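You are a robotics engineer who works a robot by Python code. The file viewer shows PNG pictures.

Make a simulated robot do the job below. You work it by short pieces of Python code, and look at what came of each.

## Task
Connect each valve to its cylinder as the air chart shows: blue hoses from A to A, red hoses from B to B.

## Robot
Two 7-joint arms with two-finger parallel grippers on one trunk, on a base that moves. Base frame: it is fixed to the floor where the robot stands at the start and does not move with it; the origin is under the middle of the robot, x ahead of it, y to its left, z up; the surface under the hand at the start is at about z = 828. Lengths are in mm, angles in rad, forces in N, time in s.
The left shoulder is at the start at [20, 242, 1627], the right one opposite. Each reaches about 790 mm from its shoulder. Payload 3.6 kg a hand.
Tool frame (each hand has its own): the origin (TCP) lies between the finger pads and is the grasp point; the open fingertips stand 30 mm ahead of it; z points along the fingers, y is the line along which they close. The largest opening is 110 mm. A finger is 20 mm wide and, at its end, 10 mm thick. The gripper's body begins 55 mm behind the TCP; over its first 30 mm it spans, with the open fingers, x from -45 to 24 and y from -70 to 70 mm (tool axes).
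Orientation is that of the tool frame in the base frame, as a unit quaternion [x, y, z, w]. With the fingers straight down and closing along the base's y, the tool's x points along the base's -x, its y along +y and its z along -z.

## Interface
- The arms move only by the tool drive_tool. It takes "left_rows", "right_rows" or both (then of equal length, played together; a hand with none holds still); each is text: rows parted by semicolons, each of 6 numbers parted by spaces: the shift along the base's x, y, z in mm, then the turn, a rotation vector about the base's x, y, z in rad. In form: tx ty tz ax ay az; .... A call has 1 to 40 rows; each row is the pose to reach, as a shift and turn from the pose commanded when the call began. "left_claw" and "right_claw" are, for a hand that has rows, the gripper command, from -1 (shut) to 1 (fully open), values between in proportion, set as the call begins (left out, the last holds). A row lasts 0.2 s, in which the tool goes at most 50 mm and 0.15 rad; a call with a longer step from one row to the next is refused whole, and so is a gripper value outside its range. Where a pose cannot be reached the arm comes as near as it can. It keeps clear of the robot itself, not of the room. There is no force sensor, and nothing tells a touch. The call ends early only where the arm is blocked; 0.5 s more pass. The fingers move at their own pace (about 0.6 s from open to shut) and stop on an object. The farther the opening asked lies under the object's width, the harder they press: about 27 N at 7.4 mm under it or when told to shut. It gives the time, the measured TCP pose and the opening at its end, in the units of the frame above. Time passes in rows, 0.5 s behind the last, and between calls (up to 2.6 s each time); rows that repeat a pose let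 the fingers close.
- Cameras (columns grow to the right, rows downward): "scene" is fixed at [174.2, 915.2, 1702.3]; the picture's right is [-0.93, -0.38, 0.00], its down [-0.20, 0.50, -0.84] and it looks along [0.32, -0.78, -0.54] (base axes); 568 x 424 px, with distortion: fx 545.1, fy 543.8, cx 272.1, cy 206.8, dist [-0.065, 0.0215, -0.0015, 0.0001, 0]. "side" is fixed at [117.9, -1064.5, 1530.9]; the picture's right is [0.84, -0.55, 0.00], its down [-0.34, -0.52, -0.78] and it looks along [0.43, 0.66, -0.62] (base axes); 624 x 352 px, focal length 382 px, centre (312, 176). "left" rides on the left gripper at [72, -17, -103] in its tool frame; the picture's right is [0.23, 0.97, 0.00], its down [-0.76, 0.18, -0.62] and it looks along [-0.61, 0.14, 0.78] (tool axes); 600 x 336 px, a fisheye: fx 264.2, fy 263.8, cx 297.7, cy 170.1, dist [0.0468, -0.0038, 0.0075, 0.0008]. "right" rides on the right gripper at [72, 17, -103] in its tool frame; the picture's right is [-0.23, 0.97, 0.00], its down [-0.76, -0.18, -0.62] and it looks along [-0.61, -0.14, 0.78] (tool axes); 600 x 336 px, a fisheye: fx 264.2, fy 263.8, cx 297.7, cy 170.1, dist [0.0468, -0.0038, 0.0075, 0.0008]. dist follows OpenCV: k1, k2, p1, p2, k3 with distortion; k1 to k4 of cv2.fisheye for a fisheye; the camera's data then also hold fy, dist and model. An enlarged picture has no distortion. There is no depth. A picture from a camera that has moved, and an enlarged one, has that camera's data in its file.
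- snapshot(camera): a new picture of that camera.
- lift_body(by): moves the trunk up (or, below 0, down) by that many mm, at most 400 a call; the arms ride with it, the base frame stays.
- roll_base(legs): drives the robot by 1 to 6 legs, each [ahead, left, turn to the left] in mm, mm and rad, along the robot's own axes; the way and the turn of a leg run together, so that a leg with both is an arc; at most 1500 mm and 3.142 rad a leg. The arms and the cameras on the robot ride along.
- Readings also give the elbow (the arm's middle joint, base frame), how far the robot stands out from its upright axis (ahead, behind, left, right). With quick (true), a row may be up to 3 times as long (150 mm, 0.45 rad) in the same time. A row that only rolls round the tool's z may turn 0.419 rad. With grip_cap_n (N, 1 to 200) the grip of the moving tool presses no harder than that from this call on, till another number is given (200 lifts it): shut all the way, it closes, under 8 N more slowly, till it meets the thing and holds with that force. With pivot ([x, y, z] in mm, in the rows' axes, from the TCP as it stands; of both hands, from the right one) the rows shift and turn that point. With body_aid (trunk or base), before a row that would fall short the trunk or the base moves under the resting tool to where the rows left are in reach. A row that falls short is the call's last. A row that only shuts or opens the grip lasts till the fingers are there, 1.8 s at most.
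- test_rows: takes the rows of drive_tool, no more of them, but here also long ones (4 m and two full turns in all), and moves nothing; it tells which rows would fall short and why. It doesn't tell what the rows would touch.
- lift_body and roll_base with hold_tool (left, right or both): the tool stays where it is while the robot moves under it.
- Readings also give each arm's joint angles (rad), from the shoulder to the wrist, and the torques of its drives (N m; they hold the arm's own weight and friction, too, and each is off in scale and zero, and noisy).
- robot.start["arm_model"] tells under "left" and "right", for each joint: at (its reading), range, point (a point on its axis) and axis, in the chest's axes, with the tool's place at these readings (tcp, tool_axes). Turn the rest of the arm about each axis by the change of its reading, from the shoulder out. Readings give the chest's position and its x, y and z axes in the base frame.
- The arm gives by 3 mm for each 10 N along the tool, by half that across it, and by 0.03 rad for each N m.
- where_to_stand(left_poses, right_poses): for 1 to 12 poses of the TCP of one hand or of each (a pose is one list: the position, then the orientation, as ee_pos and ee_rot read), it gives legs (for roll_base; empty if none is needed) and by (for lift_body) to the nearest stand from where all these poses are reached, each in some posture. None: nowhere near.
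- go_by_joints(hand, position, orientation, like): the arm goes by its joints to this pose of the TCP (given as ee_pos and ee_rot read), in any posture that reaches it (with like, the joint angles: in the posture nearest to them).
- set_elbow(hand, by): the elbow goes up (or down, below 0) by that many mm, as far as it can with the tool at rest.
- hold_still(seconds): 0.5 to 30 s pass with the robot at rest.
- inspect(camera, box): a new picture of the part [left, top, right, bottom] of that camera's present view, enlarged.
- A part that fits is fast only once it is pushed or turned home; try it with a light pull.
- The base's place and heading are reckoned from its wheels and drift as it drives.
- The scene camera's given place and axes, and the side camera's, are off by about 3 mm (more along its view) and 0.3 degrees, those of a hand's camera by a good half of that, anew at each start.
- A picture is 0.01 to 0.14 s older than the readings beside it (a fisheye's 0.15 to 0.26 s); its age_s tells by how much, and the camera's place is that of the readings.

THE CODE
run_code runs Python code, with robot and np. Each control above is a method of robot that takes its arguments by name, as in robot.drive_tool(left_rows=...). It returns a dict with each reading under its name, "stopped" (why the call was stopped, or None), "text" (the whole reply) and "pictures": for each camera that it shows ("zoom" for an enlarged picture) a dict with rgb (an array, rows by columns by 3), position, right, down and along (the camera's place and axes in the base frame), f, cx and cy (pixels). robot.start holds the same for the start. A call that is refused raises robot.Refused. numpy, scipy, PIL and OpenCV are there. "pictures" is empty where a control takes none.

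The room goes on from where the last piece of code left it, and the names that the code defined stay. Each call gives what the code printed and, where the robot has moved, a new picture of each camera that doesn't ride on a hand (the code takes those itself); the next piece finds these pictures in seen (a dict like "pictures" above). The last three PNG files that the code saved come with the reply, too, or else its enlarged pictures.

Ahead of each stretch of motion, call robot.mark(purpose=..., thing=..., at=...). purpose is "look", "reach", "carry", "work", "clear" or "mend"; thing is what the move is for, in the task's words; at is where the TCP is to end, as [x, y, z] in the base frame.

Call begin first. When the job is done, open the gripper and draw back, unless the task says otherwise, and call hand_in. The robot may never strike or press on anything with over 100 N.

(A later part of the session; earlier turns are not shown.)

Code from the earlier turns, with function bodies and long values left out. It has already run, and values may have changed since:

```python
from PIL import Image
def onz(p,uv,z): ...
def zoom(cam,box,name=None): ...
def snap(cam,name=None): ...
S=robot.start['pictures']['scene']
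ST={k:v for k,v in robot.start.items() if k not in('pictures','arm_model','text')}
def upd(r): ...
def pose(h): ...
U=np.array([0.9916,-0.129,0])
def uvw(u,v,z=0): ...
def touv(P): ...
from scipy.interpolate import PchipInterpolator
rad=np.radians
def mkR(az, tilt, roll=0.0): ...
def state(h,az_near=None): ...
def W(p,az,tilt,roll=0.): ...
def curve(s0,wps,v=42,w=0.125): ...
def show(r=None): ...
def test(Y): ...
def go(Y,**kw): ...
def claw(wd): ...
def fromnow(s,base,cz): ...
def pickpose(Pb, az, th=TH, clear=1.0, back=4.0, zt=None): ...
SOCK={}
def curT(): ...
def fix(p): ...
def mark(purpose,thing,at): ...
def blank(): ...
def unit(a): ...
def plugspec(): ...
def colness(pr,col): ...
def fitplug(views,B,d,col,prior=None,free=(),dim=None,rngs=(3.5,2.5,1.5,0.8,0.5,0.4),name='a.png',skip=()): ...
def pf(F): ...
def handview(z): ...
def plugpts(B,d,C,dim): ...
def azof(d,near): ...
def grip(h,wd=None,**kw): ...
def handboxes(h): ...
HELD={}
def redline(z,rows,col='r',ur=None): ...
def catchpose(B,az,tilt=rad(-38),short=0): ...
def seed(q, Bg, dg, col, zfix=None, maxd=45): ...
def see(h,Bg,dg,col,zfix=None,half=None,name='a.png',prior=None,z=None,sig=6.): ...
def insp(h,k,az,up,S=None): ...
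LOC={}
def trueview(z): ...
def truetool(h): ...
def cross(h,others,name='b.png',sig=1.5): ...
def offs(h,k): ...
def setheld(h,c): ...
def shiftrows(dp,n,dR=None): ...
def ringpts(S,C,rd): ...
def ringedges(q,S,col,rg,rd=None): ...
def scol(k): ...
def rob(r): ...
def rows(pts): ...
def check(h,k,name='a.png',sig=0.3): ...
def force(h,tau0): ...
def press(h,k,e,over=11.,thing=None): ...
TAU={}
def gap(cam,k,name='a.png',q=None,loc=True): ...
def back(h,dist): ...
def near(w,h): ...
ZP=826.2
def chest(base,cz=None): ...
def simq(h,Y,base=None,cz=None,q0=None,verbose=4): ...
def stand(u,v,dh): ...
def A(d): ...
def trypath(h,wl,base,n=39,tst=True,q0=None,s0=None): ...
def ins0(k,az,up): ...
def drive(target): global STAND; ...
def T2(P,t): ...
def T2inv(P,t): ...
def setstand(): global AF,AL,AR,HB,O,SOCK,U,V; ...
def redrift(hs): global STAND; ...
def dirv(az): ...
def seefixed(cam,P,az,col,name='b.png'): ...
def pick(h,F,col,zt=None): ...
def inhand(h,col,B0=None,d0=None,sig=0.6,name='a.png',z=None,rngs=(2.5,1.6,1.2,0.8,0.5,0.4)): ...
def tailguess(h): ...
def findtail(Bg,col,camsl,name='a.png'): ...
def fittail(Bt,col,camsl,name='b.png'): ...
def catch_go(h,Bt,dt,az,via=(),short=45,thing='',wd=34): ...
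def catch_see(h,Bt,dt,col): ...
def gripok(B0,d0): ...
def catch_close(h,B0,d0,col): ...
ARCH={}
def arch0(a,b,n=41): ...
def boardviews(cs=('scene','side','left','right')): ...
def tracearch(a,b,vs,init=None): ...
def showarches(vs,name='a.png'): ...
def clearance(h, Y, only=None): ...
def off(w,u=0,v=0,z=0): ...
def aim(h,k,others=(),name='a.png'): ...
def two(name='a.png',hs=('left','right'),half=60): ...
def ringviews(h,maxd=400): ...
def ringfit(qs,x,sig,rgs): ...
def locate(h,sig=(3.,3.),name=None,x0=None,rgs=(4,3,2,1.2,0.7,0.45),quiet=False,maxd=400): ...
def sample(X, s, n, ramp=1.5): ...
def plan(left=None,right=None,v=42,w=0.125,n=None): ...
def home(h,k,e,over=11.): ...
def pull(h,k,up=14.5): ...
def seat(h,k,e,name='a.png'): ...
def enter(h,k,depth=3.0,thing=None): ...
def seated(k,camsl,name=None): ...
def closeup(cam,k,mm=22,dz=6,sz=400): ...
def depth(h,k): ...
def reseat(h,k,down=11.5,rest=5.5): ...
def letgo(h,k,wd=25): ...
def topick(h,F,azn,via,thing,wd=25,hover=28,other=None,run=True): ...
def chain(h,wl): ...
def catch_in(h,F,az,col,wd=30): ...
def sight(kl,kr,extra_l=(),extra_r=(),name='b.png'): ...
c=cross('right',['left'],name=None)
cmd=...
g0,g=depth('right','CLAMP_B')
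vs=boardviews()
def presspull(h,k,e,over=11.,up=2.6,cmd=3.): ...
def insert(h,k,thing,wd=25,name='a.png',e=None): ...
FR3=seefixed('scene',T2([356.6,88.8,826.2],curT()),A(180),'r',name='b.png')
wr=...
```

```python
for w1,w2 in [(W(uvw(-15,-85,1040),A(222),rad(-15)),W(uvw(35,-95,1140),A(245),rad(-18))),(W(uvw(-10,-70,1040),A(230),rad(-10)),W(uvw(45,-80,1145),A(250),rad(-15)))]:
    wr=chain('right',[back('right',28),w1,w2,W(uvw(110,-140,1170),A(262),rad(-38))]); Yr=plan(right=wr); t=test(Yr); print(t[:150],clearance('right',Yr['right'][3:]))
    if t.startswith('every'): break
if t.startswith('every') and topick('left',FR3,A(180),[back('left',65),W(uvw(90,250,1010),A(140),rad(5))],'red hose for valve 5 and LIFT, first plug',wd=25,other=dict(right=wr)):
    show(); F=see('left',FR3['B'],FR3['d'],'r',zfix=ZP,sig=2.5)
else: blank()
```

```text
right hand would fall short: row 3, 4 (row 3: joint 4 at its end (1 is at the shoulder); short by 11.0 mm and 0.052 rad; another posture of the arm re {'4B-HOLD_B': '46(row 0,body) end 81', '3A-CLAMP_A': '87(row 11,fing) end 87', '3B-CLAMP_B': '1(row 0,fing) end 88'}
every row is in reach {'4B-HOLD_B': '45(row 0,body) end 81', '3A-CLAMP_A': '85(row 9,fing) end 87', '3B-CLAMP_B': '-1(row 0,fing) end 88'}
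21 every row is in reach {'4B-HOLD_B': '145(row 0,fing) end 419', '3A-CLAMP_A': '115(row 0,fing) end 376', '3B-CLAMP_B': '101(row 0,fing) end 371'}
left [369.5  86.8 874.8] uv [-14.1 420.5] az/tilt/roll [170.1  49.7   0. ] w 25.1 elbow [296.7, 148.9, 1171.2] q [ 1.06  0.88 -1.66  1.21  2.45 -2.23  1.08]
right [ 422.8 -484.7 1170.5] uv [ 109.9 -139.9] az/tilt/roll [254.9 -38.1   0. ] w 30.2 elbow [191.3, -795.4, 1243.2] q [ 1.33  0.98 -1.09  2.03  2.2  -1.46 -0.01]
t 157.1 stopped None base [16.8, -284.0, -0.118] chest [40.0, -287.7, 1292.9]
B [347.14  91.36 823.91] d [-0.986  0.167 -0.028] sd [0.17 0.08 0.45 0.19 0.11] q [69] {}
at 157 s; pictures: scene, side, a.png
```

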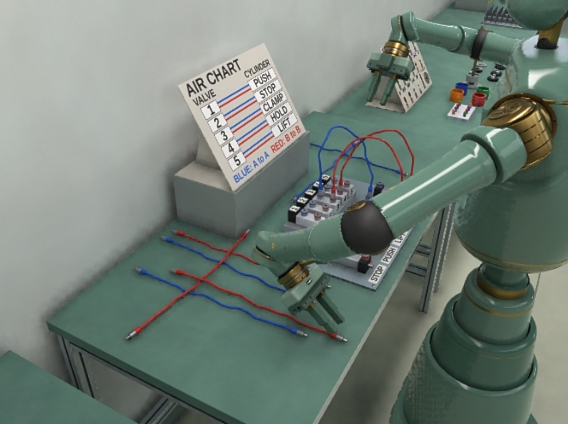

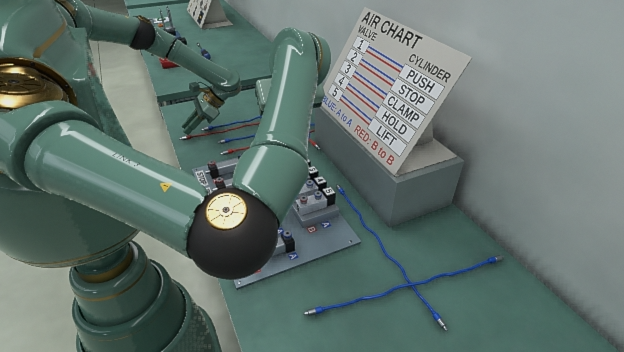

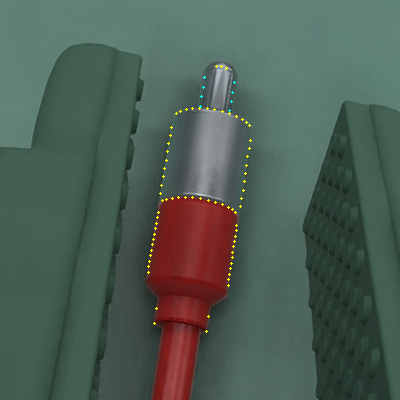

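```python
F=pick('left',F,'r'); s=state('left')
wl=chain('left',[s+np.r_[8*U+[0,0,55],0,0,0],W(uvw(125,400,1080),A(165),rad(15)),W(uvw(195,360,1255),A(142),rad(-15)),W(uvw(160,260,1415),A(122),rad(-36)),W(uvw(92,95,1462),A(110),rad(-38))])
Y=plan(left=wl,v=38); t=test(Y); print(len(Y['left']),t)
if t.startswith('every') and 11<ST['left_grip_width']<13:
    mark('carry','red hose for valve 5 and LIFT',insp('left','LIFT_B',A(130),-10)); go(Y); show(); F=inhand('left','r',sig=1.5,name='b.png')
    Bt=findtail(tailguess('left'),'r',['right','scene','side'])
```

```text
expected [-4.83  1.19 30.78] width 11.7
left in hand B [-3.7   0.12 30.02] angle 37.5 tip [11.35  0.01 49.67] q [33] sd [0.25 0.12 0.57 0.15 0.1 ]
26 every row is in reach
left [ 434.8 -248.4 1460.7] uv [92.4 96. ] az/tilt/roll [102.9 -37.8   0.2] w 0.0 elbow [359.9, 59.5, 1400.3] q [ 1.97  0.54 -0.92  1.6   2.64 -2.08  0.79]
right [ 422.7 -484.7 1170.5] uv [ 109.8 -139.9] az/tilt/roll [254.9 -38.1   0. ] w 30.2 elbow [194.3, -790.6, 1247.0] q [ 1.32  0.97 -1.1   2.02  2.2  -1.46 -0.02]
t 164.3 stopped None base [16.8, -284.0, -0.118] chest [40.0, -286.9, 1295.8]
left in hand B [-2.87 -0.01 30.61] angle 37.4 tip [12.17 -0.01 50.26] q [7] sd [0.3  1.22 0.67 0.26 0.37]
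tail [  72.3   55.2 1120.7] guess [ 136.  -22. 1147.] res [6.5 6.5]
at 164 s; pictures: scene, side, b.png, a.png
```

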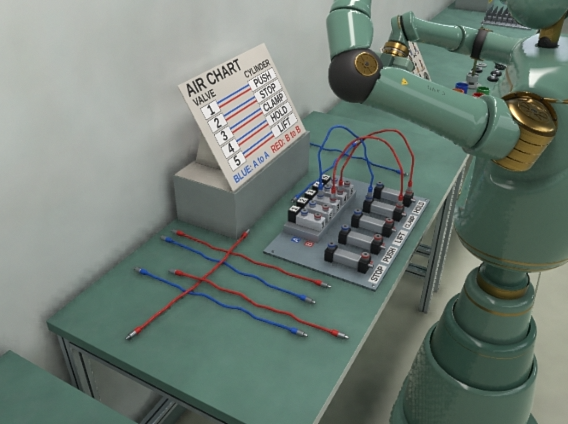

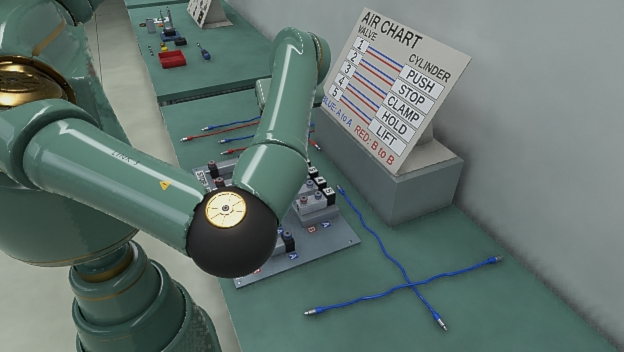

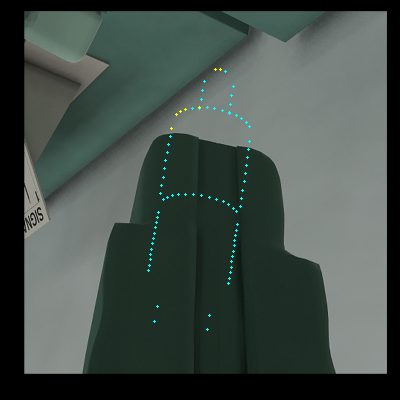

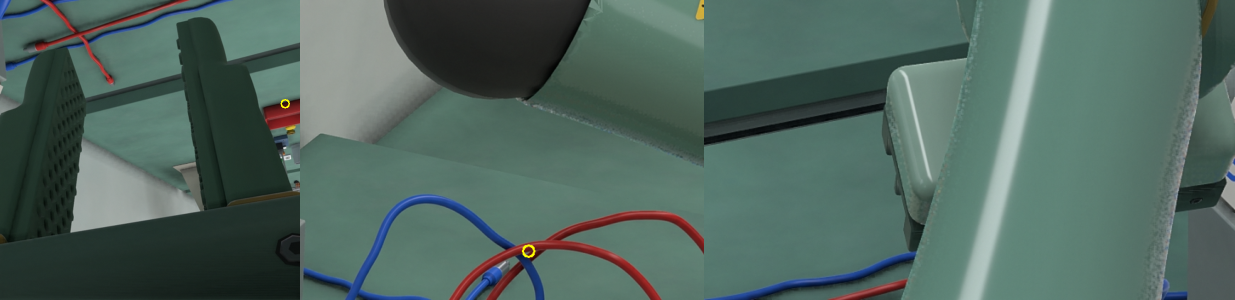

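```python
HELD.pop('left',None)
FR3=seefixed('scene',FR3['B'],A(180),'r',name='b.png'); z=zoom('scene',[115,215,375,365],'a')
```

```text
scene [-34.1 412.1 826.2] az 181.5 [47]
at 164 s; pictures: b.png, a.png
```

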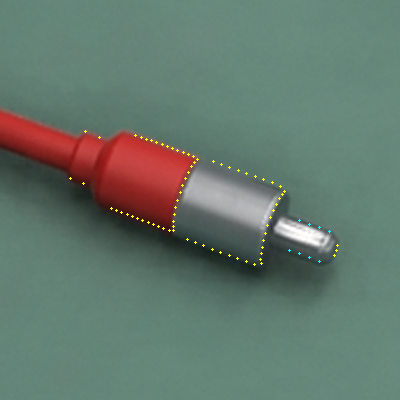

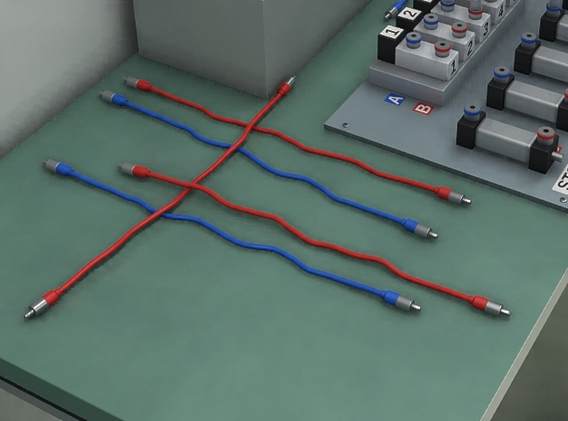

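```python
def pick(h,F,col,extra=1.6,back_=3.5):
    zt=min(F['B'][2]-6.5+15*min(F['d'][2],0),819.5)
    pk=pickpose(F['B'],azof(F['d'],state(h)[3]),zt=zt,clear=-extra,back=back_); TAU[h]=np.array(ST[h+'_joint torques'])
    go(plan(**{h:[pk]},n=4)); print('touch force',force(h,TAU[h])[0].round(1),'corner z',(pose(h)[0]+pose(h)[1]@np.array([-10,0,30]))[2].round(1),'asked',round(zt-extra,1))
    grip(h); p,R=pose(h); B0=R.T@(F['B']-p); d0=R.T@F['d']; print('expected',B0.round(2),'width',ST[h+'_grip_width']); B0[1]=0; d0[1]=0
    F=inhand(h,col,B0,unit(d0),sig=2.); gripok(HELD[h]['B'],HELD[h]['d']); return F
def topick(h,F,azn,via,thing,wd=25,hover=28,other=None,run=True,purpose='reach'):
    az=azof(F['d'],azn); pk=pickpose(F['B'],az,zt=819); wl=chain(h,list(via)+[pk+[0,0,hover,0,0,0]])
    Y=plan(**{h:wl},**(other or {})); t=test(Y); print(len(Y[h]),t,clearance(h,Y[h][3:]))
    if not t.startswith('every') or not run: return None
    mark(purpose,thing,pk); go(Y,**{h+'_claw':claw(wd)}); return True
if topick('left',FR3,A(180),[W(uvw(90,330,1130),A(150),rad(10))],'red hose for valve 5 and LIFT, first plug',wd=27,purpose='mend'):
    F=see('left',FR3['B'],FR3['d'],'r',zfix=ZP,sig=4,name='b.png')
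    if F['qual'][0]>50: F=pick('left',F,'r')
    show()
```

```text
20 every row is in reach {'4B-HOLD_B': '380(row 9,body) end 418', '3A-CLAMP_A': '332(row 3,fing) end 380', '3B-CLAMP_B': '336(row 10,body) end 369'}
B [346.25  82.44 824.12] d [-0.995  0.1   -0.028] sd [0.18 0.07 0.46 0.19 0.11] q [61] {}
touch force [ -2.1   0.4 -10.4] corner z 820.9 asked 815.6
expected [-5.2  -0.46 30.75] width 12.2
left in hand B [-3.85  0.13 28.59] angle 38.4 tip [11.54  0.25 47.98] q [42] sd [0.22 0.1  0.5  0.14 0.09]
front corner over shoulder 5.3, axis inside the pad 5.7
left [366.6  80.9 847.7] uv [-16.2 414.3] az/tilt/roll [174.4  50.5  -0. ] w 12.2 elbow [300.1, 133.0, 1157.1] q [ 1.04  0.81 -1.71  1.06  2.45 -2.12  0.99]
right [ 421.6 -486.7 1170.6] uv [ 109.  -142.1] az/tilt/roll [254.9 -38.1   0. ] w 30.2 elbow [191.0, -792.0, 1243.6] q [ 1.33  0.98 -1.09  2.03  2.2  -1.46 -0.01]
t 170.1 stopped None base [16.8, -284.0, -0.118] chest [40.0, -289.3, 1294.1]
at 170 s; pictures: scene, side, b.png, a.png
```

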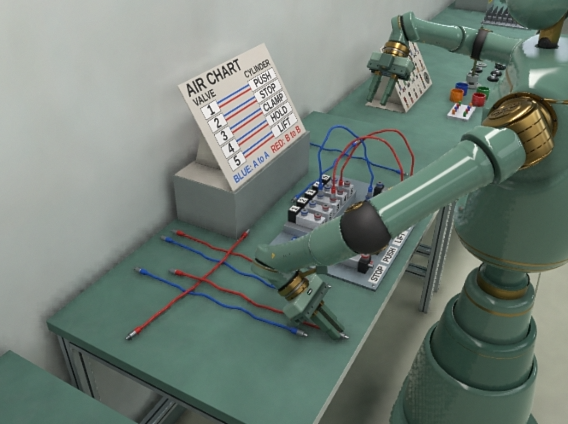

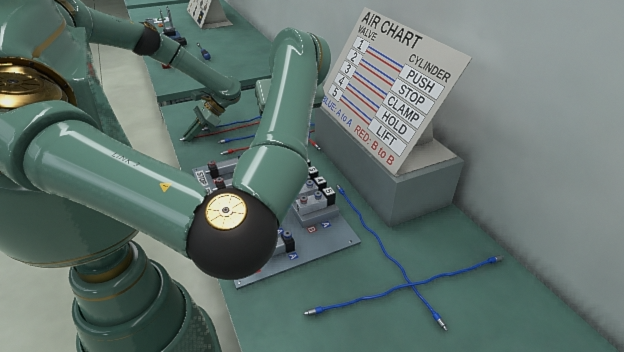

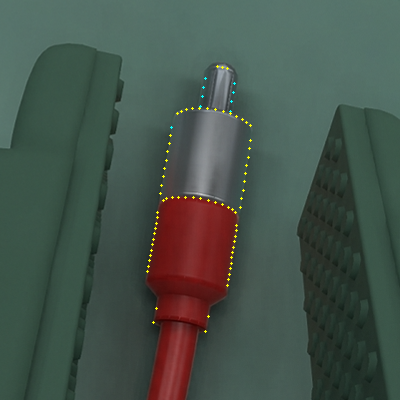

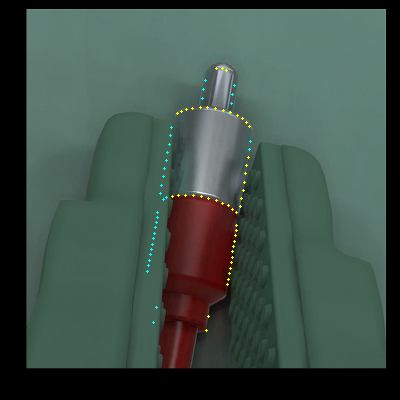

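```python
mark('carry','red hose for valve 5 and LIFT',insp('left','LIFT_B',A(130),-10))
def raise_(h,dz=35):
    s=state(h); go(plan(**{h:[s+np.r_[-6*dirv(s[3])+[0,0,dz],0,0,0]]},n=4)); B=HELD[h]['B'].copy(); print('width',ST[h+'_grip_width'])
    if ST[h+'_grip_width']<10: return False
    F=inhand(h,HELD[h]['col'],sig=1.5); gripok(HELD[h]['B'],HELD[h]['d']); return np.linalg.norm(HELD[h]['B']-B)<2 and F['qual'][0]>15
print(raise_('left'))
```

```text
width 12.3
left in hand B [-4.14  0.08 29.47] angle 39.8 tip [11.71  0.19 48.48] q [39] sd [0.21 0.1  0.49 0.14 0.08]
front corner over shoulder 5.5, axis inside the pad 4.8
True
at 171 s; pictures: scene, side, a.png
```

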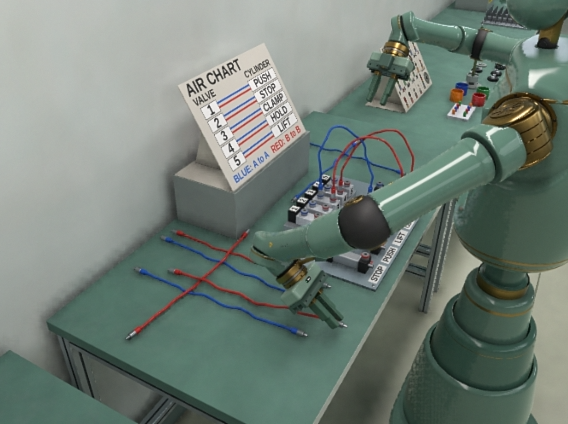

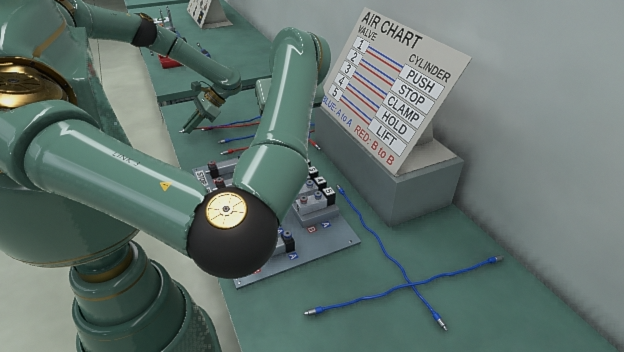

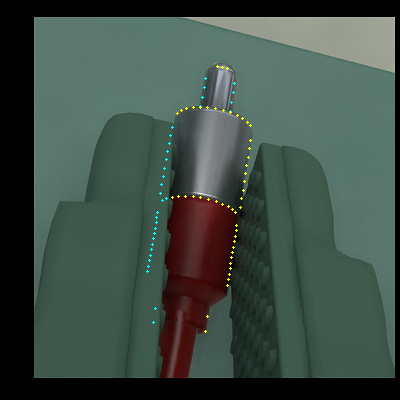

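```python
wl=chain('left',[W(uvw(125,395,1080),A(165),rad(15)),W(uvw(195,360,1255),A(142),rad(-15)),W(uvw(160,260,1415),A(122),rad(-36)),W(uvw(92,95,1462),A(110),rad(-38))])
Y=plan(left=wl,v=36); t=test(Y); print(len(Y['left']),t)
if t.startswith('every'):
    go(Y); show(); F=inhand('left','r',sig=1.5,name='b.png'); b=snap('right','c')
    Bt=findtail(tailguess('left'),'r',['right','scene'])
```

```text
26 every row is in reach
left [ 435.6 -249.  1461.4] uv [93.3 95.5] az/tilt/roll [102.9 -37.8   0. ] w 12.3 elbow [353.2, 62.8, 1412.2] q [ 2.02  0.56 -0.98  1.6   2.65 -2.02  0.74]
right [ 423.1 -484.8 1169.2] uv [ 110.2 -140. ] az/tilt/roll [254.9 -38.1   0. ] w 30.2 elbow [191.0, -792.0, 1243.6] q [ 1.33  0.98 -1.09  2.03  2.2  -1.46 -0.01]
t 177.1 stopped None base [16.8, -284.0, -0.118] chest [40.5, -288.2, 1292.2]
left in hand B [-3.7  -0.02 28.85] angle 42.1 tip [12.88 -0.04 47.22] q [32] sd [0.19 0.51 0.27 0.12 0.15]
tail [ 151.2  -58.4 1154.1] guess [ 136.  -22. 1150.] res [3.1 3.1]
at 182 s; pictures: scene, side, b.png, c.png, a.png
```

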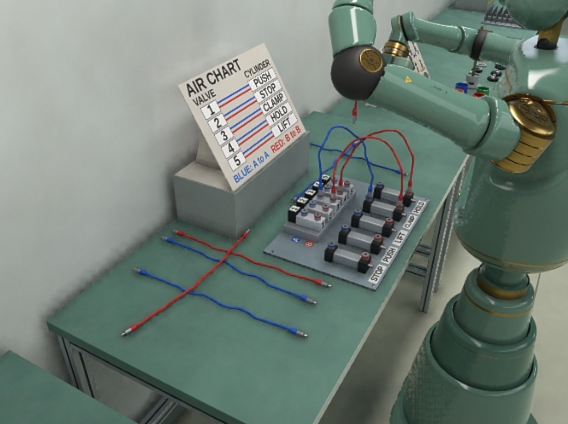

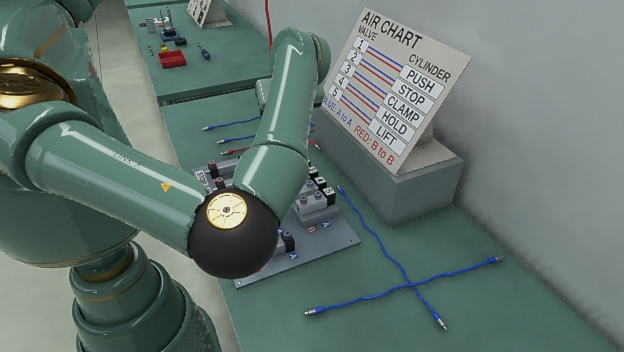

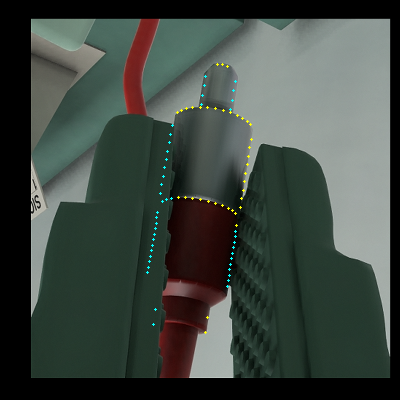

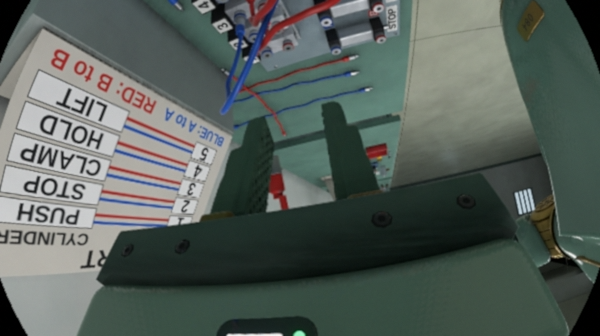

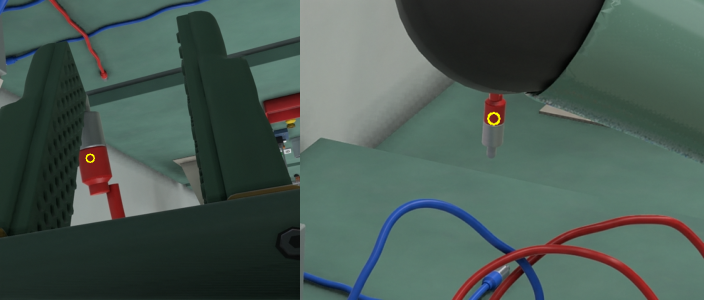

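```python
def settle(Bt,col,camsl,n=8):
    for i in range(n):
        B2=findtail(Bt,col,camsl)
        if B2 is None: return None
        if np.linalg.norm(B2-Bt)<0.6: return B2
        Bt=B2
    return Bt
Bt=settle(Bt,'r',['right','scene']); Bt,dt=fittail(Bt,'r',['right','scene'],name='c.png')
azc=A(268)
if catch_go('right',Bt,dt,azc,short=35,thing='red hose for valve 5 and LIFT, second plug',wd=34):
    F,B0,d0=catch_see('right',Bt,dt,'r')
    if F['qual'][0]>40 and gripok(B0,d0): catch_close('right',B0,d0,'r')
    show()
```

```text
tail [ 138.2  -40.6 1147.5] guess [ 151.  -58. 1154.] res [1.7 1.7]
tail [ 138.2  -40.5 1147.7] guess [ 138.  -41. 1148.] res [1.5 1.5]
tail [ 138.5  -40.6 1145.6] [ 0.002 -0.023 -1.   ] [1.2 1.2] [60, 38]
B [ 463.1  -384.83 1143.53] d [-0.012 -0.037 -0.999] sd [0.09 0.32 0.18 0.07 0.16] q [62] {}
before closing [-1.37  0.22 29.2 ] [0.625 0.004 0.781] 38.7
front corner over shoulder 7.3, axis inside the pad 7.2
width 12.0
right in hand B [-1.38 -0.23 29.34] angle 38.6 tip [14.06 -0.12 48.68] q [31] sd [0.15 0.5  0.29 0.07 0.16]
left [ 435.8 -248.8 1461.4] uv [93.5 95.8] az/tilt/roll [102.9 -37.8   0. ] w 12.3 elbow [355.3, 63.9, 1408.2] q [ 2.02  0.56 -0.98  1.6   2.65 -2.02  0.74]
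right [ 460.4 -402.8 1166.2] uv [137. -54.] az/tilt/roll [261.1 -36.4  -0.1] w 12.0 elbow [267.0, -729.7, 1239.8] q [ 1.4   0.66 -1.17  1.83  2.15 -1.52  0.02]
t 185.6 stopped None base [16.8, -284.0, -0.118] chest [40.5, -288.1, 1292.2]
at 186 s; pictures: scene, side, c.png, b.png, a.png
```

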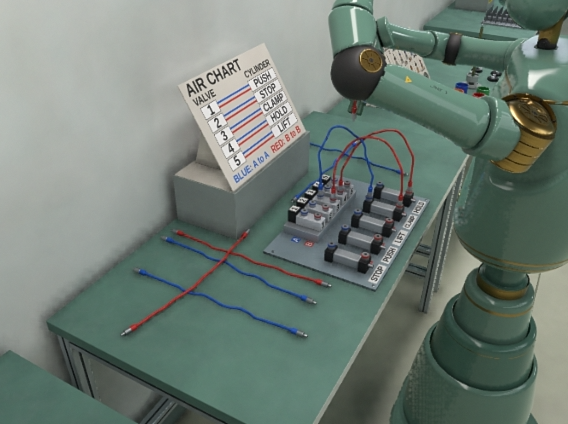

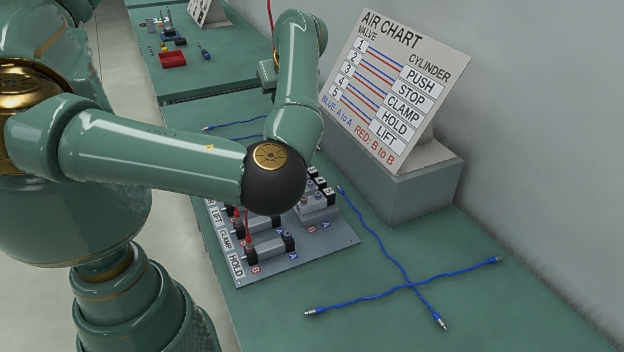

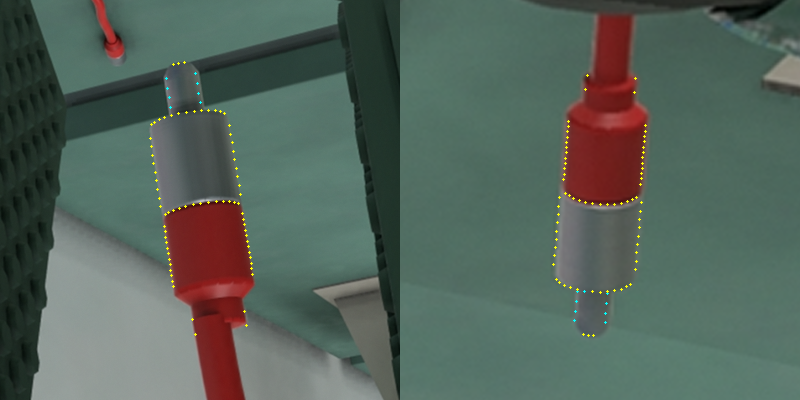

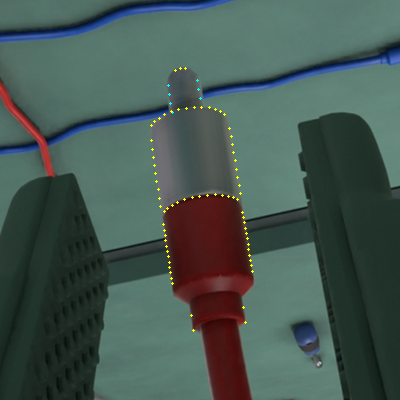

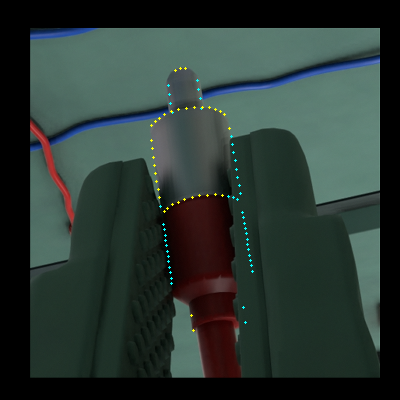

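```python
def plan2(left,right,v=36,lead=None,frac=0.7):
    Y=plan(left=left,right=right,v=v); N=len(Y['left'])
    if lead:
        wl={'left':left,'right':right}[lead]; X,s=curve(state(lead),wl,v); n=min(N,max(int(np.ceil(s[-1]+2.4)),int(N*frac))); y=sample(X,s,n); Y[lead]=np.r_[y,np.repeat(y[-1:],N-n,0)]
    return Y
def tiplist(h,Y): return np.array([y[:3]+mkR(*y[3:])@(HELD[h]['B']-19*HELD[h]['d']) for y in Y])
tr=insp('right','5B',A(288),8); tl=insp('left','LIFT_B',A(122),8)
wr=chain('right',[W(uvw(170,-165,1140),A(278),tr[4]),off(tr,18,-55,75),off(tr,4,-12,20),tr]); wl=chain('left',[W(uvw(75,30,1300),A(114),tl[4]),off(tl,20,12,170),off(tl,2,3,30),tl])
Y=plan2(wl,wr,v=33,lead='right'); t=test(Y); print(len(Y['left']),t)
for h in Y: print(h,clearance(h,Y[h]))
print(np.linalg.norm(tiplist('left',Y['left'])-tiplist('right',Y['right']),axis=1).round()); blank()
```

```text
20 every row is in reach
left {'4B-HOLD_B': '150(row 15,fing) end 152', '3A-CLAMP_A': '114(row 19,fing) end 114', '3B-CLAMP_B': '69(row 19,fing) end 69'}
right {'4B-HOLD_B': '23(row 13,motor) end 23', '3A-CLAMP_A': '32(row 13,motor) end 32', '3B-CLAMP_B': '42(row 12,motor) end 42'}
[313. 296. 282. 274. 272. 272. 275. 280. 285. 279. 264. 252. 238. 224. 211. 202. 197. 196. 196. 197.]
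at 186 s; pictures: scene, side, n.png
```

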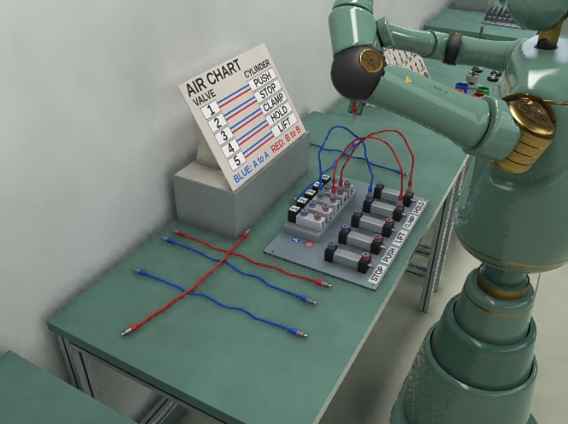

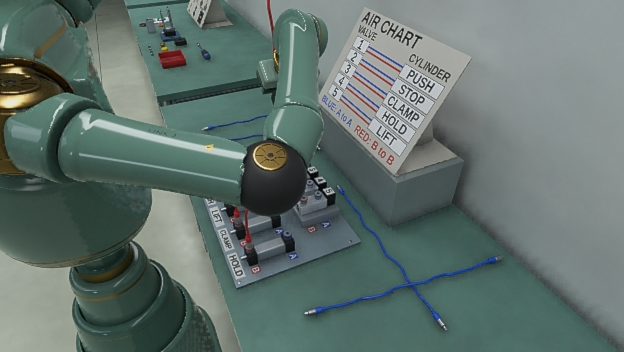

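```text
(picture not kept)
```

```python
mark('carry','red hose to valve 5 B and LIFT B',tr); go(Y); show(); sight('LIFT_B','5B',extra_l=(),extra_r=('scene',)); two()
```

```text
left [ 321.3 -312.8  928.6] uv [-12.2  18. ] az/tilt/roll [114.9 -42.2  -0.4] w 12.3 elbow [265.7, 92.5, 1074.0] q [ 0.68  0.63 -1.46  2.22  0.61 -1.17  0.91]
right [ 488.8 -472.7  950.3] uv [ 173.9 -119.8] az/tilt/roll [-79.3 -38.5   0.2] w 12.0 elbow [246.3, -694.5, 1131.1] q [ 0.99  0.55 -1.09  1.26  2.16 -1.59 -0.92]
t 189.9 stopped None base [16.8, -284.0, -0.118] chest [40.3, -288.2, 1292.5]
left in hand B [-3.84 -0.02 29.36] angle 42.5 tip [12.87  0.1  47.61] q [34] sd [0.26 0.41 0.2  0.15 0.12]
left ['right'] B [-3.88  0.19 29.44] angle 42.3 tip [12.76  0.2  47.76] q [27, 52] sd [0.05 0.08 0.02 0.09 0.07]
left LIFT_B tip-socket xyz [ 0.43 -0.28  9.91] toward camera -0.43 sideways -0.27 lean deg [0.4 0.1]
right in hand B [-1.41 -0.18 29.34] angle 38.5 tip [13.99 -0.19 48.71] q [30] sd [0.06 0.53 0.27 0.11 0.15]
right ['left', 'scene'] B [-0.97 -0.13 28.37] angle 37.8 tip [14.19 -0.1  47.93] q [27, 0, 34] sd [0.05 0.14 0.07 0.08 0.1 ]
right 5B tip-socket xyz [ 2.56 -3.54  8.24] toward camera 3.95 sideways 1.86 lean deg [0.  0.9]
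at 190 s; pictures: scene, side, b.png, a.png
```

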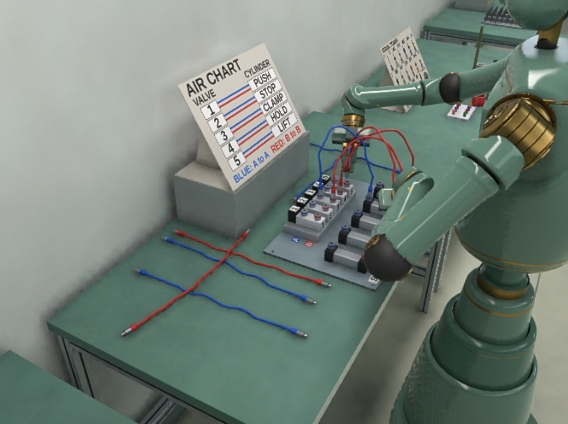

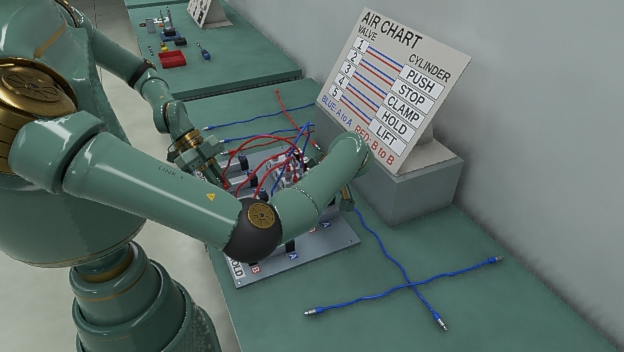

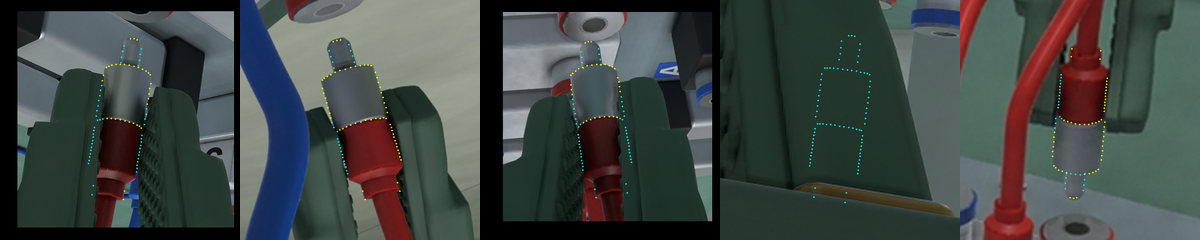

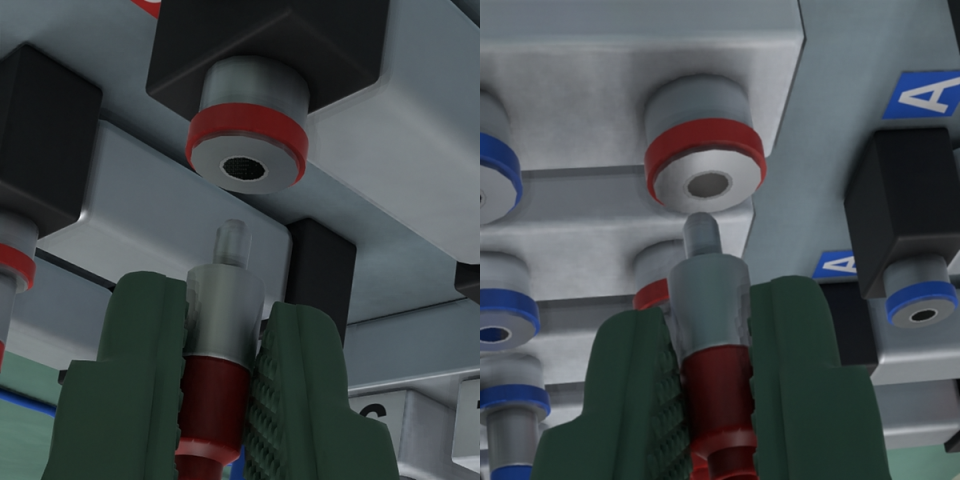

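```python
ok=insert('right','5B','red hose plug into valve 5 B',wd=25)
```

```text
right 5B tip-socket xyz [ 2.56 -3.54  8.24] toward camera 3.95 sideways 1.86 lean deg [0.  0.9]
right 5B tip-socket xyz [ 0.04 -0.22 -1.47] toward camera 0.23 sideways 0.00 lean deg [0.1 1.1]
force [ 0.9  0.1 -2.6]
right 5B gap -0.32 q [9] sd 0.04
   by hand -0.15 force [ 0.9 -0.4  5.7]
right 5B gap -0.27 q [9] sd 0.04
   by hand -0.13 force [ 2.1  1.2 -0.4]
right 5B gap -0.26 q [35] sd 0.04
5B FAST
at 194 s; pictures: scene, side, a.png
```

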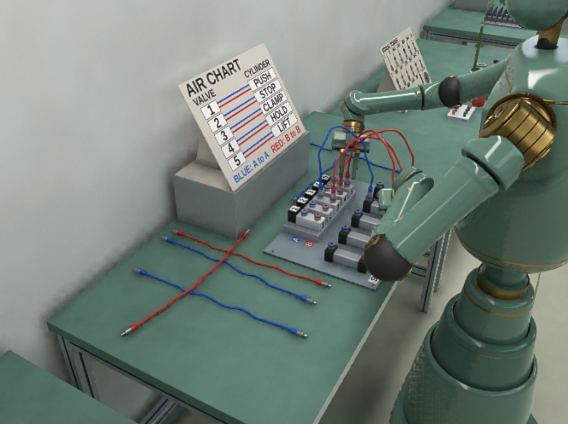

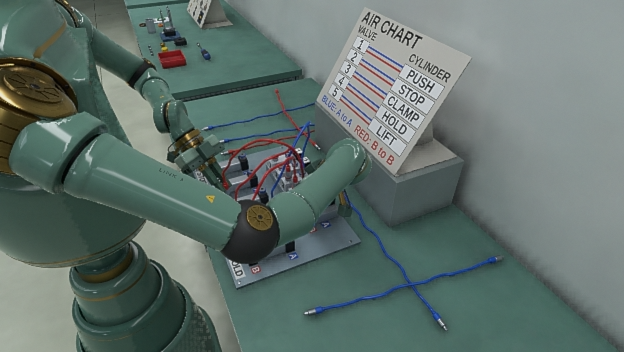

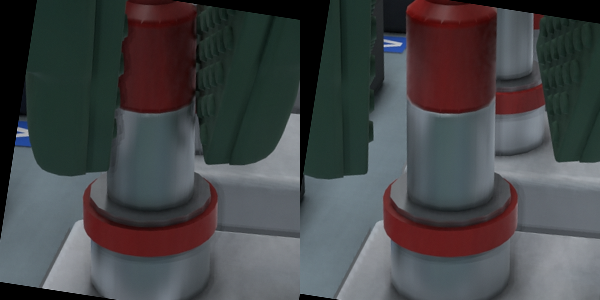

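```python
sight('LIFT_B',None); ok=insert('left','LIFT_B','red hose plug into LIFT B',wd=25)
if ok:
    vs=boardviews()
    for a,b in(('5B','LIFT_B'),('3B','CLAMP_B'),('3A','CLAMP_A'),('4B','HOLD_B')):
        P=tracearch(a,b,vs); print(a,np.array([touv(p) for p in P[::5]]).round().astype(int).tolist())
    showarches(vs,'c.png')
```

```text
left in hand B [-3.91  0.01 29.56] angle 42.8 tip [12.89  0.13 47.73] q [34] sd [0.26 0.41 0.2  0.14 0.12]
left ['right'] B [-3.34  0.03 28.26] angle 41.3 tip [13.    0.06 46.85] q [30, 52] sd [0.06 0.09 0.02 0.09 0.07]
left LIFT_B tip-socket xyz [ 0.43 -0.11  9.12] toward camera -0.28 sideways -0.34 lean deg [ 0.8 -0.7]
left LIFT_B tip-socket xyz [ 0.43 -0.11  9.12] toward camera -0.28 sideways -0.34 lean deg [ 0.8 -0.7]
left LIFT_B tip-socket xyz [-0.04  0.1  -1.75] toward camera 0.10 sideways -0.00 lean deg [ 0.9 -0.8]
force [-0.4 -0.  -2.6]
left LIFT_B gap 0.03 q [9] sd 0.04
   by hand -0.34 force [-1.1 -2.   5.3]
left LIFT_B gap 0.15 q [9] sd 0.04
   by hand -0.28 force [-0.2 -0.9  1. ]
left LIFT_B gap -0.05 q [35] sd 0.03
LIFT_B FAST
5B [[168, -100, 931], [166, -97, 981], [153, -96, 1028], [120, -86, 1061], [76, -70, 1065], [39, -52, 1039], [18, -35, 999], [6, -11, 958], [0, 0, 911]]
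3B [[168, 0, 931], [176, -22, 973], [169, -56, 1008], [152, -94, 1034], [114, -124, 1042], [67, -127, 1029], [28, -107, 1004], [6, -93, 962], [0, -88, 912]]
3A [[208, 0, 931], [217, -5, 980], [220, -18, 1028], [210, -43, 1069], [180, -77, 1076], [144, -95, 1047], [119, -99, 1004], [98, -93, 960], [92, -88, 911]]
4B [[168, -50, 931], [158, -50, 979], [143, -62, 1024], [122, -93, 1056], [87, -128, 1067], [46, -154, 1057], [23, -174, 1015], [3, -174, 967], [0, -176, 912]]
at 198 s; pictures: scene, side, b.png, a.png, c.png
```

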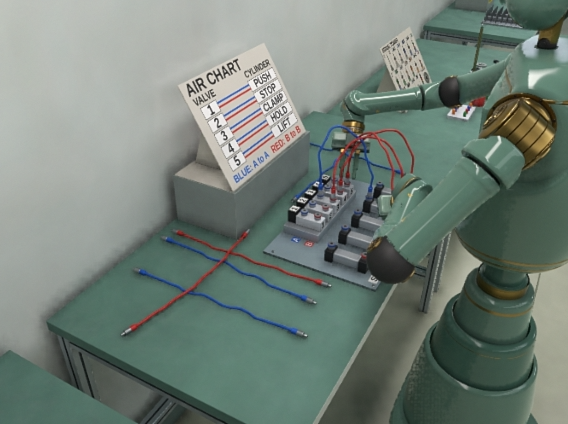

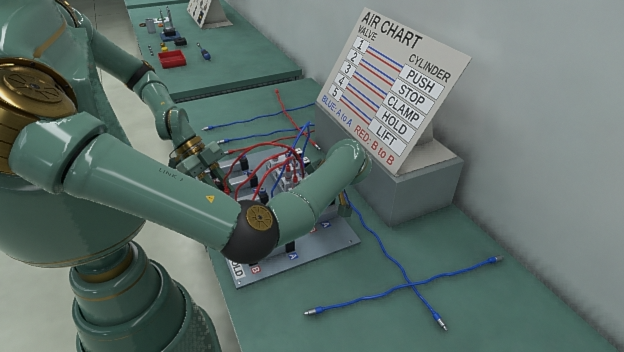

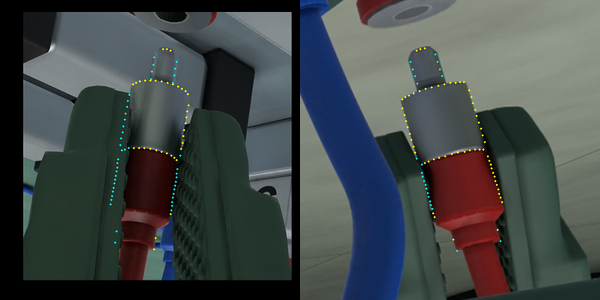

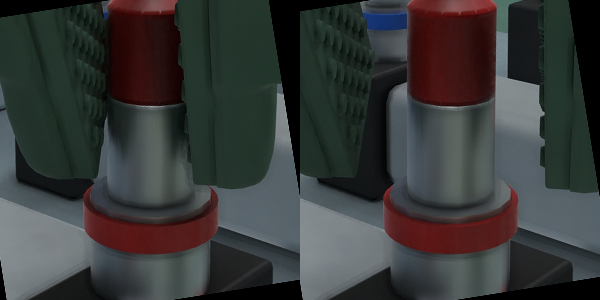

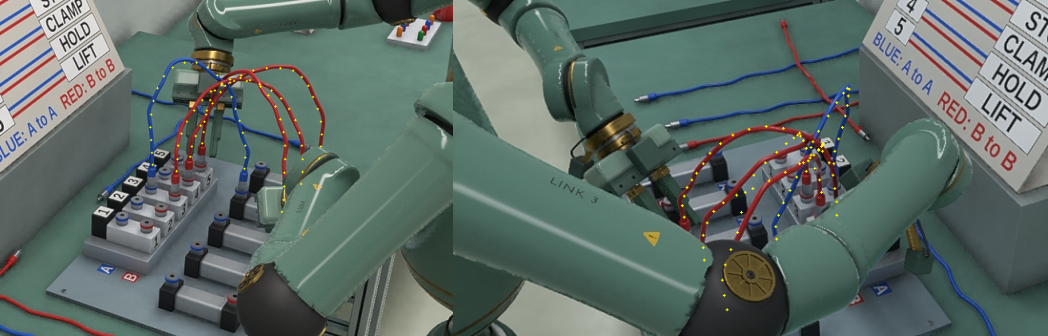

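```python
def setarch(k,pts):
    P=np.array([uvw(*p) for p in pts]); f=PchipInterpolator(np.linspace(0,1,len(P)),P,axis=0); ARCH[k]=T2inv(f(np.linspace(0,1,41)),curT())
setarch(('3B','CLAMP_B'),[[168,0,931],[161,-16,978],[160,-46,1018],[144,-83,1040],[103,-108,1048],[58,-112,1034],[23,-104,1001],[4,-91,959],[0,-88,911]])
setarch(('4B','HOLD_B'),[[168,-50,931],[161,-63,979],[147,-91,1017],[124,-124,1045],[87,-154,1059],[45,-173,1046],[16,-178,1007],[1,-176,961],[0,-176,911]])
S0=fix(dict(S,cam='scene')); print('legs',[touv(onz(S0,uv,0)).round() for uv in[(424,311),(436,293)]],'table corner',touv(onz(S0,(478,150),820)).round(),touv(onz(S0,(315,111),820)).round())
FB4f=seefixed('side',uvw(520,-425,ZP),A(0),'b',name='t.png'); FB4n=seefixed('side',uvw(90,-358,ZP),A(178),'b',name='t.png'); FB3=seefixed('side',uvw(292,-470,ZP),A(265),'b',name='t.png')
Image.fromarray(np.hstack([f['ims'][0] for f in(FB4f,FB4n,FB3)])).save('a.png')
for az in(285,295,305,315): print('4A',az,clearance('right',ins0('4A',A(az),0)))
for az in(225,235,245,255): print('HOLD_A',az,clearance('left',ins0('HOLD_A',A(az),0)))
```

```text
legs [array([ -38., -661.,    0.]), array([ -52., -806.,    0.])] table corner [-110. -667.  820.] [ 557. -697.  820.]
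side [ 513.2 -414.3  826.2] az -5.7 [46]
side [  77.1 -356.9  826.2] az 170.8 [48]
side [ 293.9 -481.9  826.2] az 267.2 [48]
4A 285 {'4B-HOLD_B': '13(row 0,fing) end 13', '3A-CLAMP_A': '35(row 0,wrist) end 35', '3B-CLAMP_B': '36(row 0,motor) end 36', '5B-LIFT_B': '0(row 0,body) end 0'}
4A 295 {'4B-HOLD_B': '14(row 0,fing) end 14', '3A-CLAMP_A': '36(row 0,fing) end 36', '3B-CLAMP_B': '41(row 0,motor) end 41', '5B-LIFT_B': '10(row 0,body) end 10'}
4A 305 {'4B-HOLD_B': '17(row 0,fing) end 17', '3A-CLAMP_A': '32(row 0,fing) end 32', '3B-CLAMP_B': '46(row 0,motor) end 46', '5B-LIFT_B': '21(row 0,body) end 21'}
4A 315 {'4B-HOLD_B': '20(row 0,fing) end 20', '3A-CLAMP_A': '28(row 0,fing) end 28', '3B-CLAMP_B': '52(row 0,motor) end 52', '5B-LIFT_B': '31(row 0,body) end 31'}
HOLD_A 225 {'4B-HOLD_B': '-1(row 0,body) end -1', '3A-CLAMP_A': '64(row 0,fing) end 64', '3B-CLAMP_B': '59(row 0,body) end 59', '5B-LIFT_B': '98(row 0,fing) end 98'}
HOLD_A 235 {'4B-HOLD_B': '7(row 0,body) end 7', '3A-CLAMP_A': '67(row 0,fing) end 67', '3B-CLAMP_B': '70(row 0,body) end 70', '5B-LIFT_B': '96(row 0,fing) end 96'}
HOLD_A 245 {'4B-HOLD_B': '17(row 0,body) end 17', '3A-CLAMP_A': '71(row 0,fing) end 71', '3B-CLAMP_B': '77(row 0,motor) end 77', '5B-LIFT_B': '92(row 0,fing) end 92'}
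HOLD_A 255 {'4B-HOLD_B': '27(row 0,body) end 27', '3A-CLAMP_A': '75(row 0,fing) end 75', '3B-CLAMP_B': '83(row 0,motor) end 83', '5B-LIFT_B': '88(row 0,fing) end 88'}
at 198 s; pictures: t.png, a.png
```

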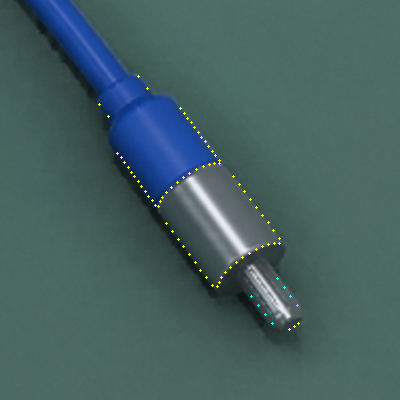

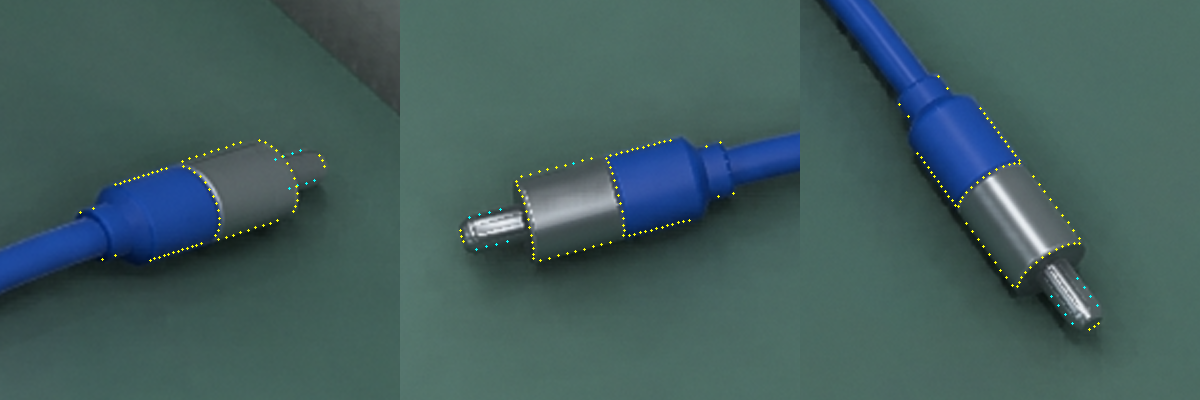

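```python
SD=stand(-275,-350,0.75)
wl0=chain('left',[back('left',45),W(uvw(20,70,1060),A(128),rad(-30)),W(uvw(70,80,1165),A(135),rad(-38))]); wr0=chain('right',[back('right',60),W(uvw(125,-400,1070),A(297),rad(0))])
Y=plan(left=wl0,right=wr0); print(len(Y['left']),test(Y)); ql=simq('left',Y['left'],verbose=0)[-1][0]; qr=simq('right',Y['right'],verbose=0)[-1][0]; print(clearance('left',Y['left'][3:]))
cz=ST['chest position'][2]; sl=fromnow(Y['left'][-1],SD,cz); sr=fromnow(Y['right'][-1],SD,cz); print(touv(sl[:3]),touv(sr[:3]))
def unw(s0,wl):
    out=[];prev=s0[3]
    for w in wl: w=np.array(w); w[3]+=2*np.pi*np.round((prev-w[3])/(2*np.pi)); prev=w[3]; out.append(w)
    return out
pk=pickpose(FB4f['B'],A(354.3),zt=819.5)
print('right'); o=trypath('right',unw(sr,[pk+[0,0,30,0,0,0],pk,pk+[0,0,40,0,0,0],W(uvw(400,-400,1090),A(345),rad(10)),W(uvw(300,-400,1260),A(325),rad(-25)),W(uvw(235,-400,1330),A(310),rad(-38))]),SD,tst=False,q0=qr,s0=sr)
o2=trypath('right',unw(sr,[W(uvw(235,-170,1100),A(303),rad(-38)),ins0('4A',A(303),-10)]),SD,tst=False,q0=o[-1][0],s0=unw(sr,[W(uvw(235,-400,1330),A(310),rad(-38))])[0])
print('left'); o=trypath('left',unw(sl,[W(uvw(0,-260,1140),A(205),rad(-38)),catchpose(uvw(155,-305,1020),A(225),short=60),catchpose(uvw(155,-305,1020),A(225)),off(ins0('HOLD_A',A(240),8),-5,-40,40),ins0('HOLD_A',A(240),-10)]),SD,tst=False,q0=ql,s0=sl)
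pk3=pickpose(FB3['B'],A(267),zt=819.5); print('B3'); s3_=unw(sr,[off(ins0('4A',A(303),0),20,-60,80)])[0]
o=trypath('right',unw(s3_,[pk3+[0,0,30,0,0,0],pk3]),SD,tst=False,q0=o2[-1][0],s0=s3_); blank()
```

```text
11 every row is in reach
{'4B-HOLD_B': '173(row 1,fing) end 198', '3A-CLAMP_A': '159(row 0,fing) end 174', '3B-CLAMP_B': '117(row 0,fing) end 176', '5B-LIFT_B': '45(row 0,fing) end 137'}
[ -37.658  -35.014 1165.   ] [ 327.624 -351.233 1070.   ]
right
  0 [ 1.18  1.2  -1.1   1.74  2.06 -2.01 -0.88] err 0.1 elbow uvz [ 209. -615. 1243.]
  9 [ 0.88  1.16 -1.16  1.54  0.86 -1.33 -1.21] err 0.0 elbow uvz [ 196. -618. 1196.]
  19 [ 0.96  1.21 -1.12  1.59  1.17 -1.46 -1.31] err 0.0 elbow uvz [ 198. -627. 1216.]
  28 [ 1.46  1.27 -1.11  1.55  2.56 -2.4  -0.78] err 0.0 elbow uvz [ 207. -629. 1283.]
  38 [ 1.46  1.56 -0.8   1.93  2.83 -1.95 -0.25] err 52.8 elbow uvz [ 156. -705. 1307.]
  max err 52.8 min elbow bend 1.13 max |j5,j6,j7| [2.83 2.5  1.31]
  0 [ 1.34  1.54 -0.68  1.93  2.83 -1.95 -0.24] err 50.1 elbow uvz [ 159. -703. 1305.]
  9 [ 1.27  1.27 -0.78  1.83  2.71 -1.92 -0.18] err 0.0 elbow uvz [ 204. -633. 1270.]
  19 [ 1.09  1.   -0.84  1.76  2.29 -1.66 -0.26] err 0.0 elbow uvz [ 218. -565. 1211.]
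  28 [ 0.98  0.73 -0.9   1.53  2.   -1.5  -0.4 ] err 0.0 elbow uvz [ 204. -497. 1154.]
  38 [ 0.91  0.46 -0.92  1.16  1.82 -1.35 -0.66] err 0.0 elbow uvz [ 170. -429. 1111.]
  max err 50.1 min elbow bend 1.16 max |j5,j6,j7| [2.83 2.01 0.66]
left
  0 [ 1.32  0.69 -1.14  2.39  1.61 -1.74  1.34] err 0.1 elbow uvz [-348.  156. 1222.]
  9 [ 1.68  0.01 -1.55  2.3   1.71 -2.14  2.53] err 0.0 elbow uvz [-160.   50. 1303.]
  19 [ 0.94 -0.37 -1.57  1.85  1.51 -2.83  2.97] err 53.6 elbow uvz [-154. -100. 1111.]
  28 [ 1.3  -0.37 -1.79  1.37  1.71 -2.45  2.97] err 110.9 elbow uvz [-120.  -67. 1191.]
  38 [ 0.98 -0.3  -1.74  1.31  1.09 -2.16  2.73] err 0.0 elbow uvz [-161.  -77. 1108.]
  max err 172.2 min elbow bend 1.31 max |j5,j6,j7| [1.88 2.83 2.97]
B3
  0 [ 0.95  0.73 -0.88  1.49  1.98 -1.51 -0.44] err 0.0 elbow uvz [ 202. -497. 1148.]
  9 [ 1.05  0.92 -1.06  1.74  1.89 -1.74  0.03] err 0.0 elbow uvz [ 215. -544. 1188.]
  19 [ 1.17  1.02 -1.3   1.81  1.99 -2.14  0.47] err 0.0 elbow uvz [ 219. -564. 1214.]
  28 [ 1.21  1.02 -1.56  1.66  2.12 -2.42  0.75] err 0.0 elbow uvz [ 219. -563. 1213.]
  38 [ 0.96  0.81 -1.57  1.19  1.86 -2.26  0.57] err 0.0 elbow uvz [ 198. -523. 1143.]
  max err 0.2 min elbow bend 1.19 max |j5,j6,j7| [2.13 2.45 0.78]
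at 198 s; pictures: scene, side, n.png
```

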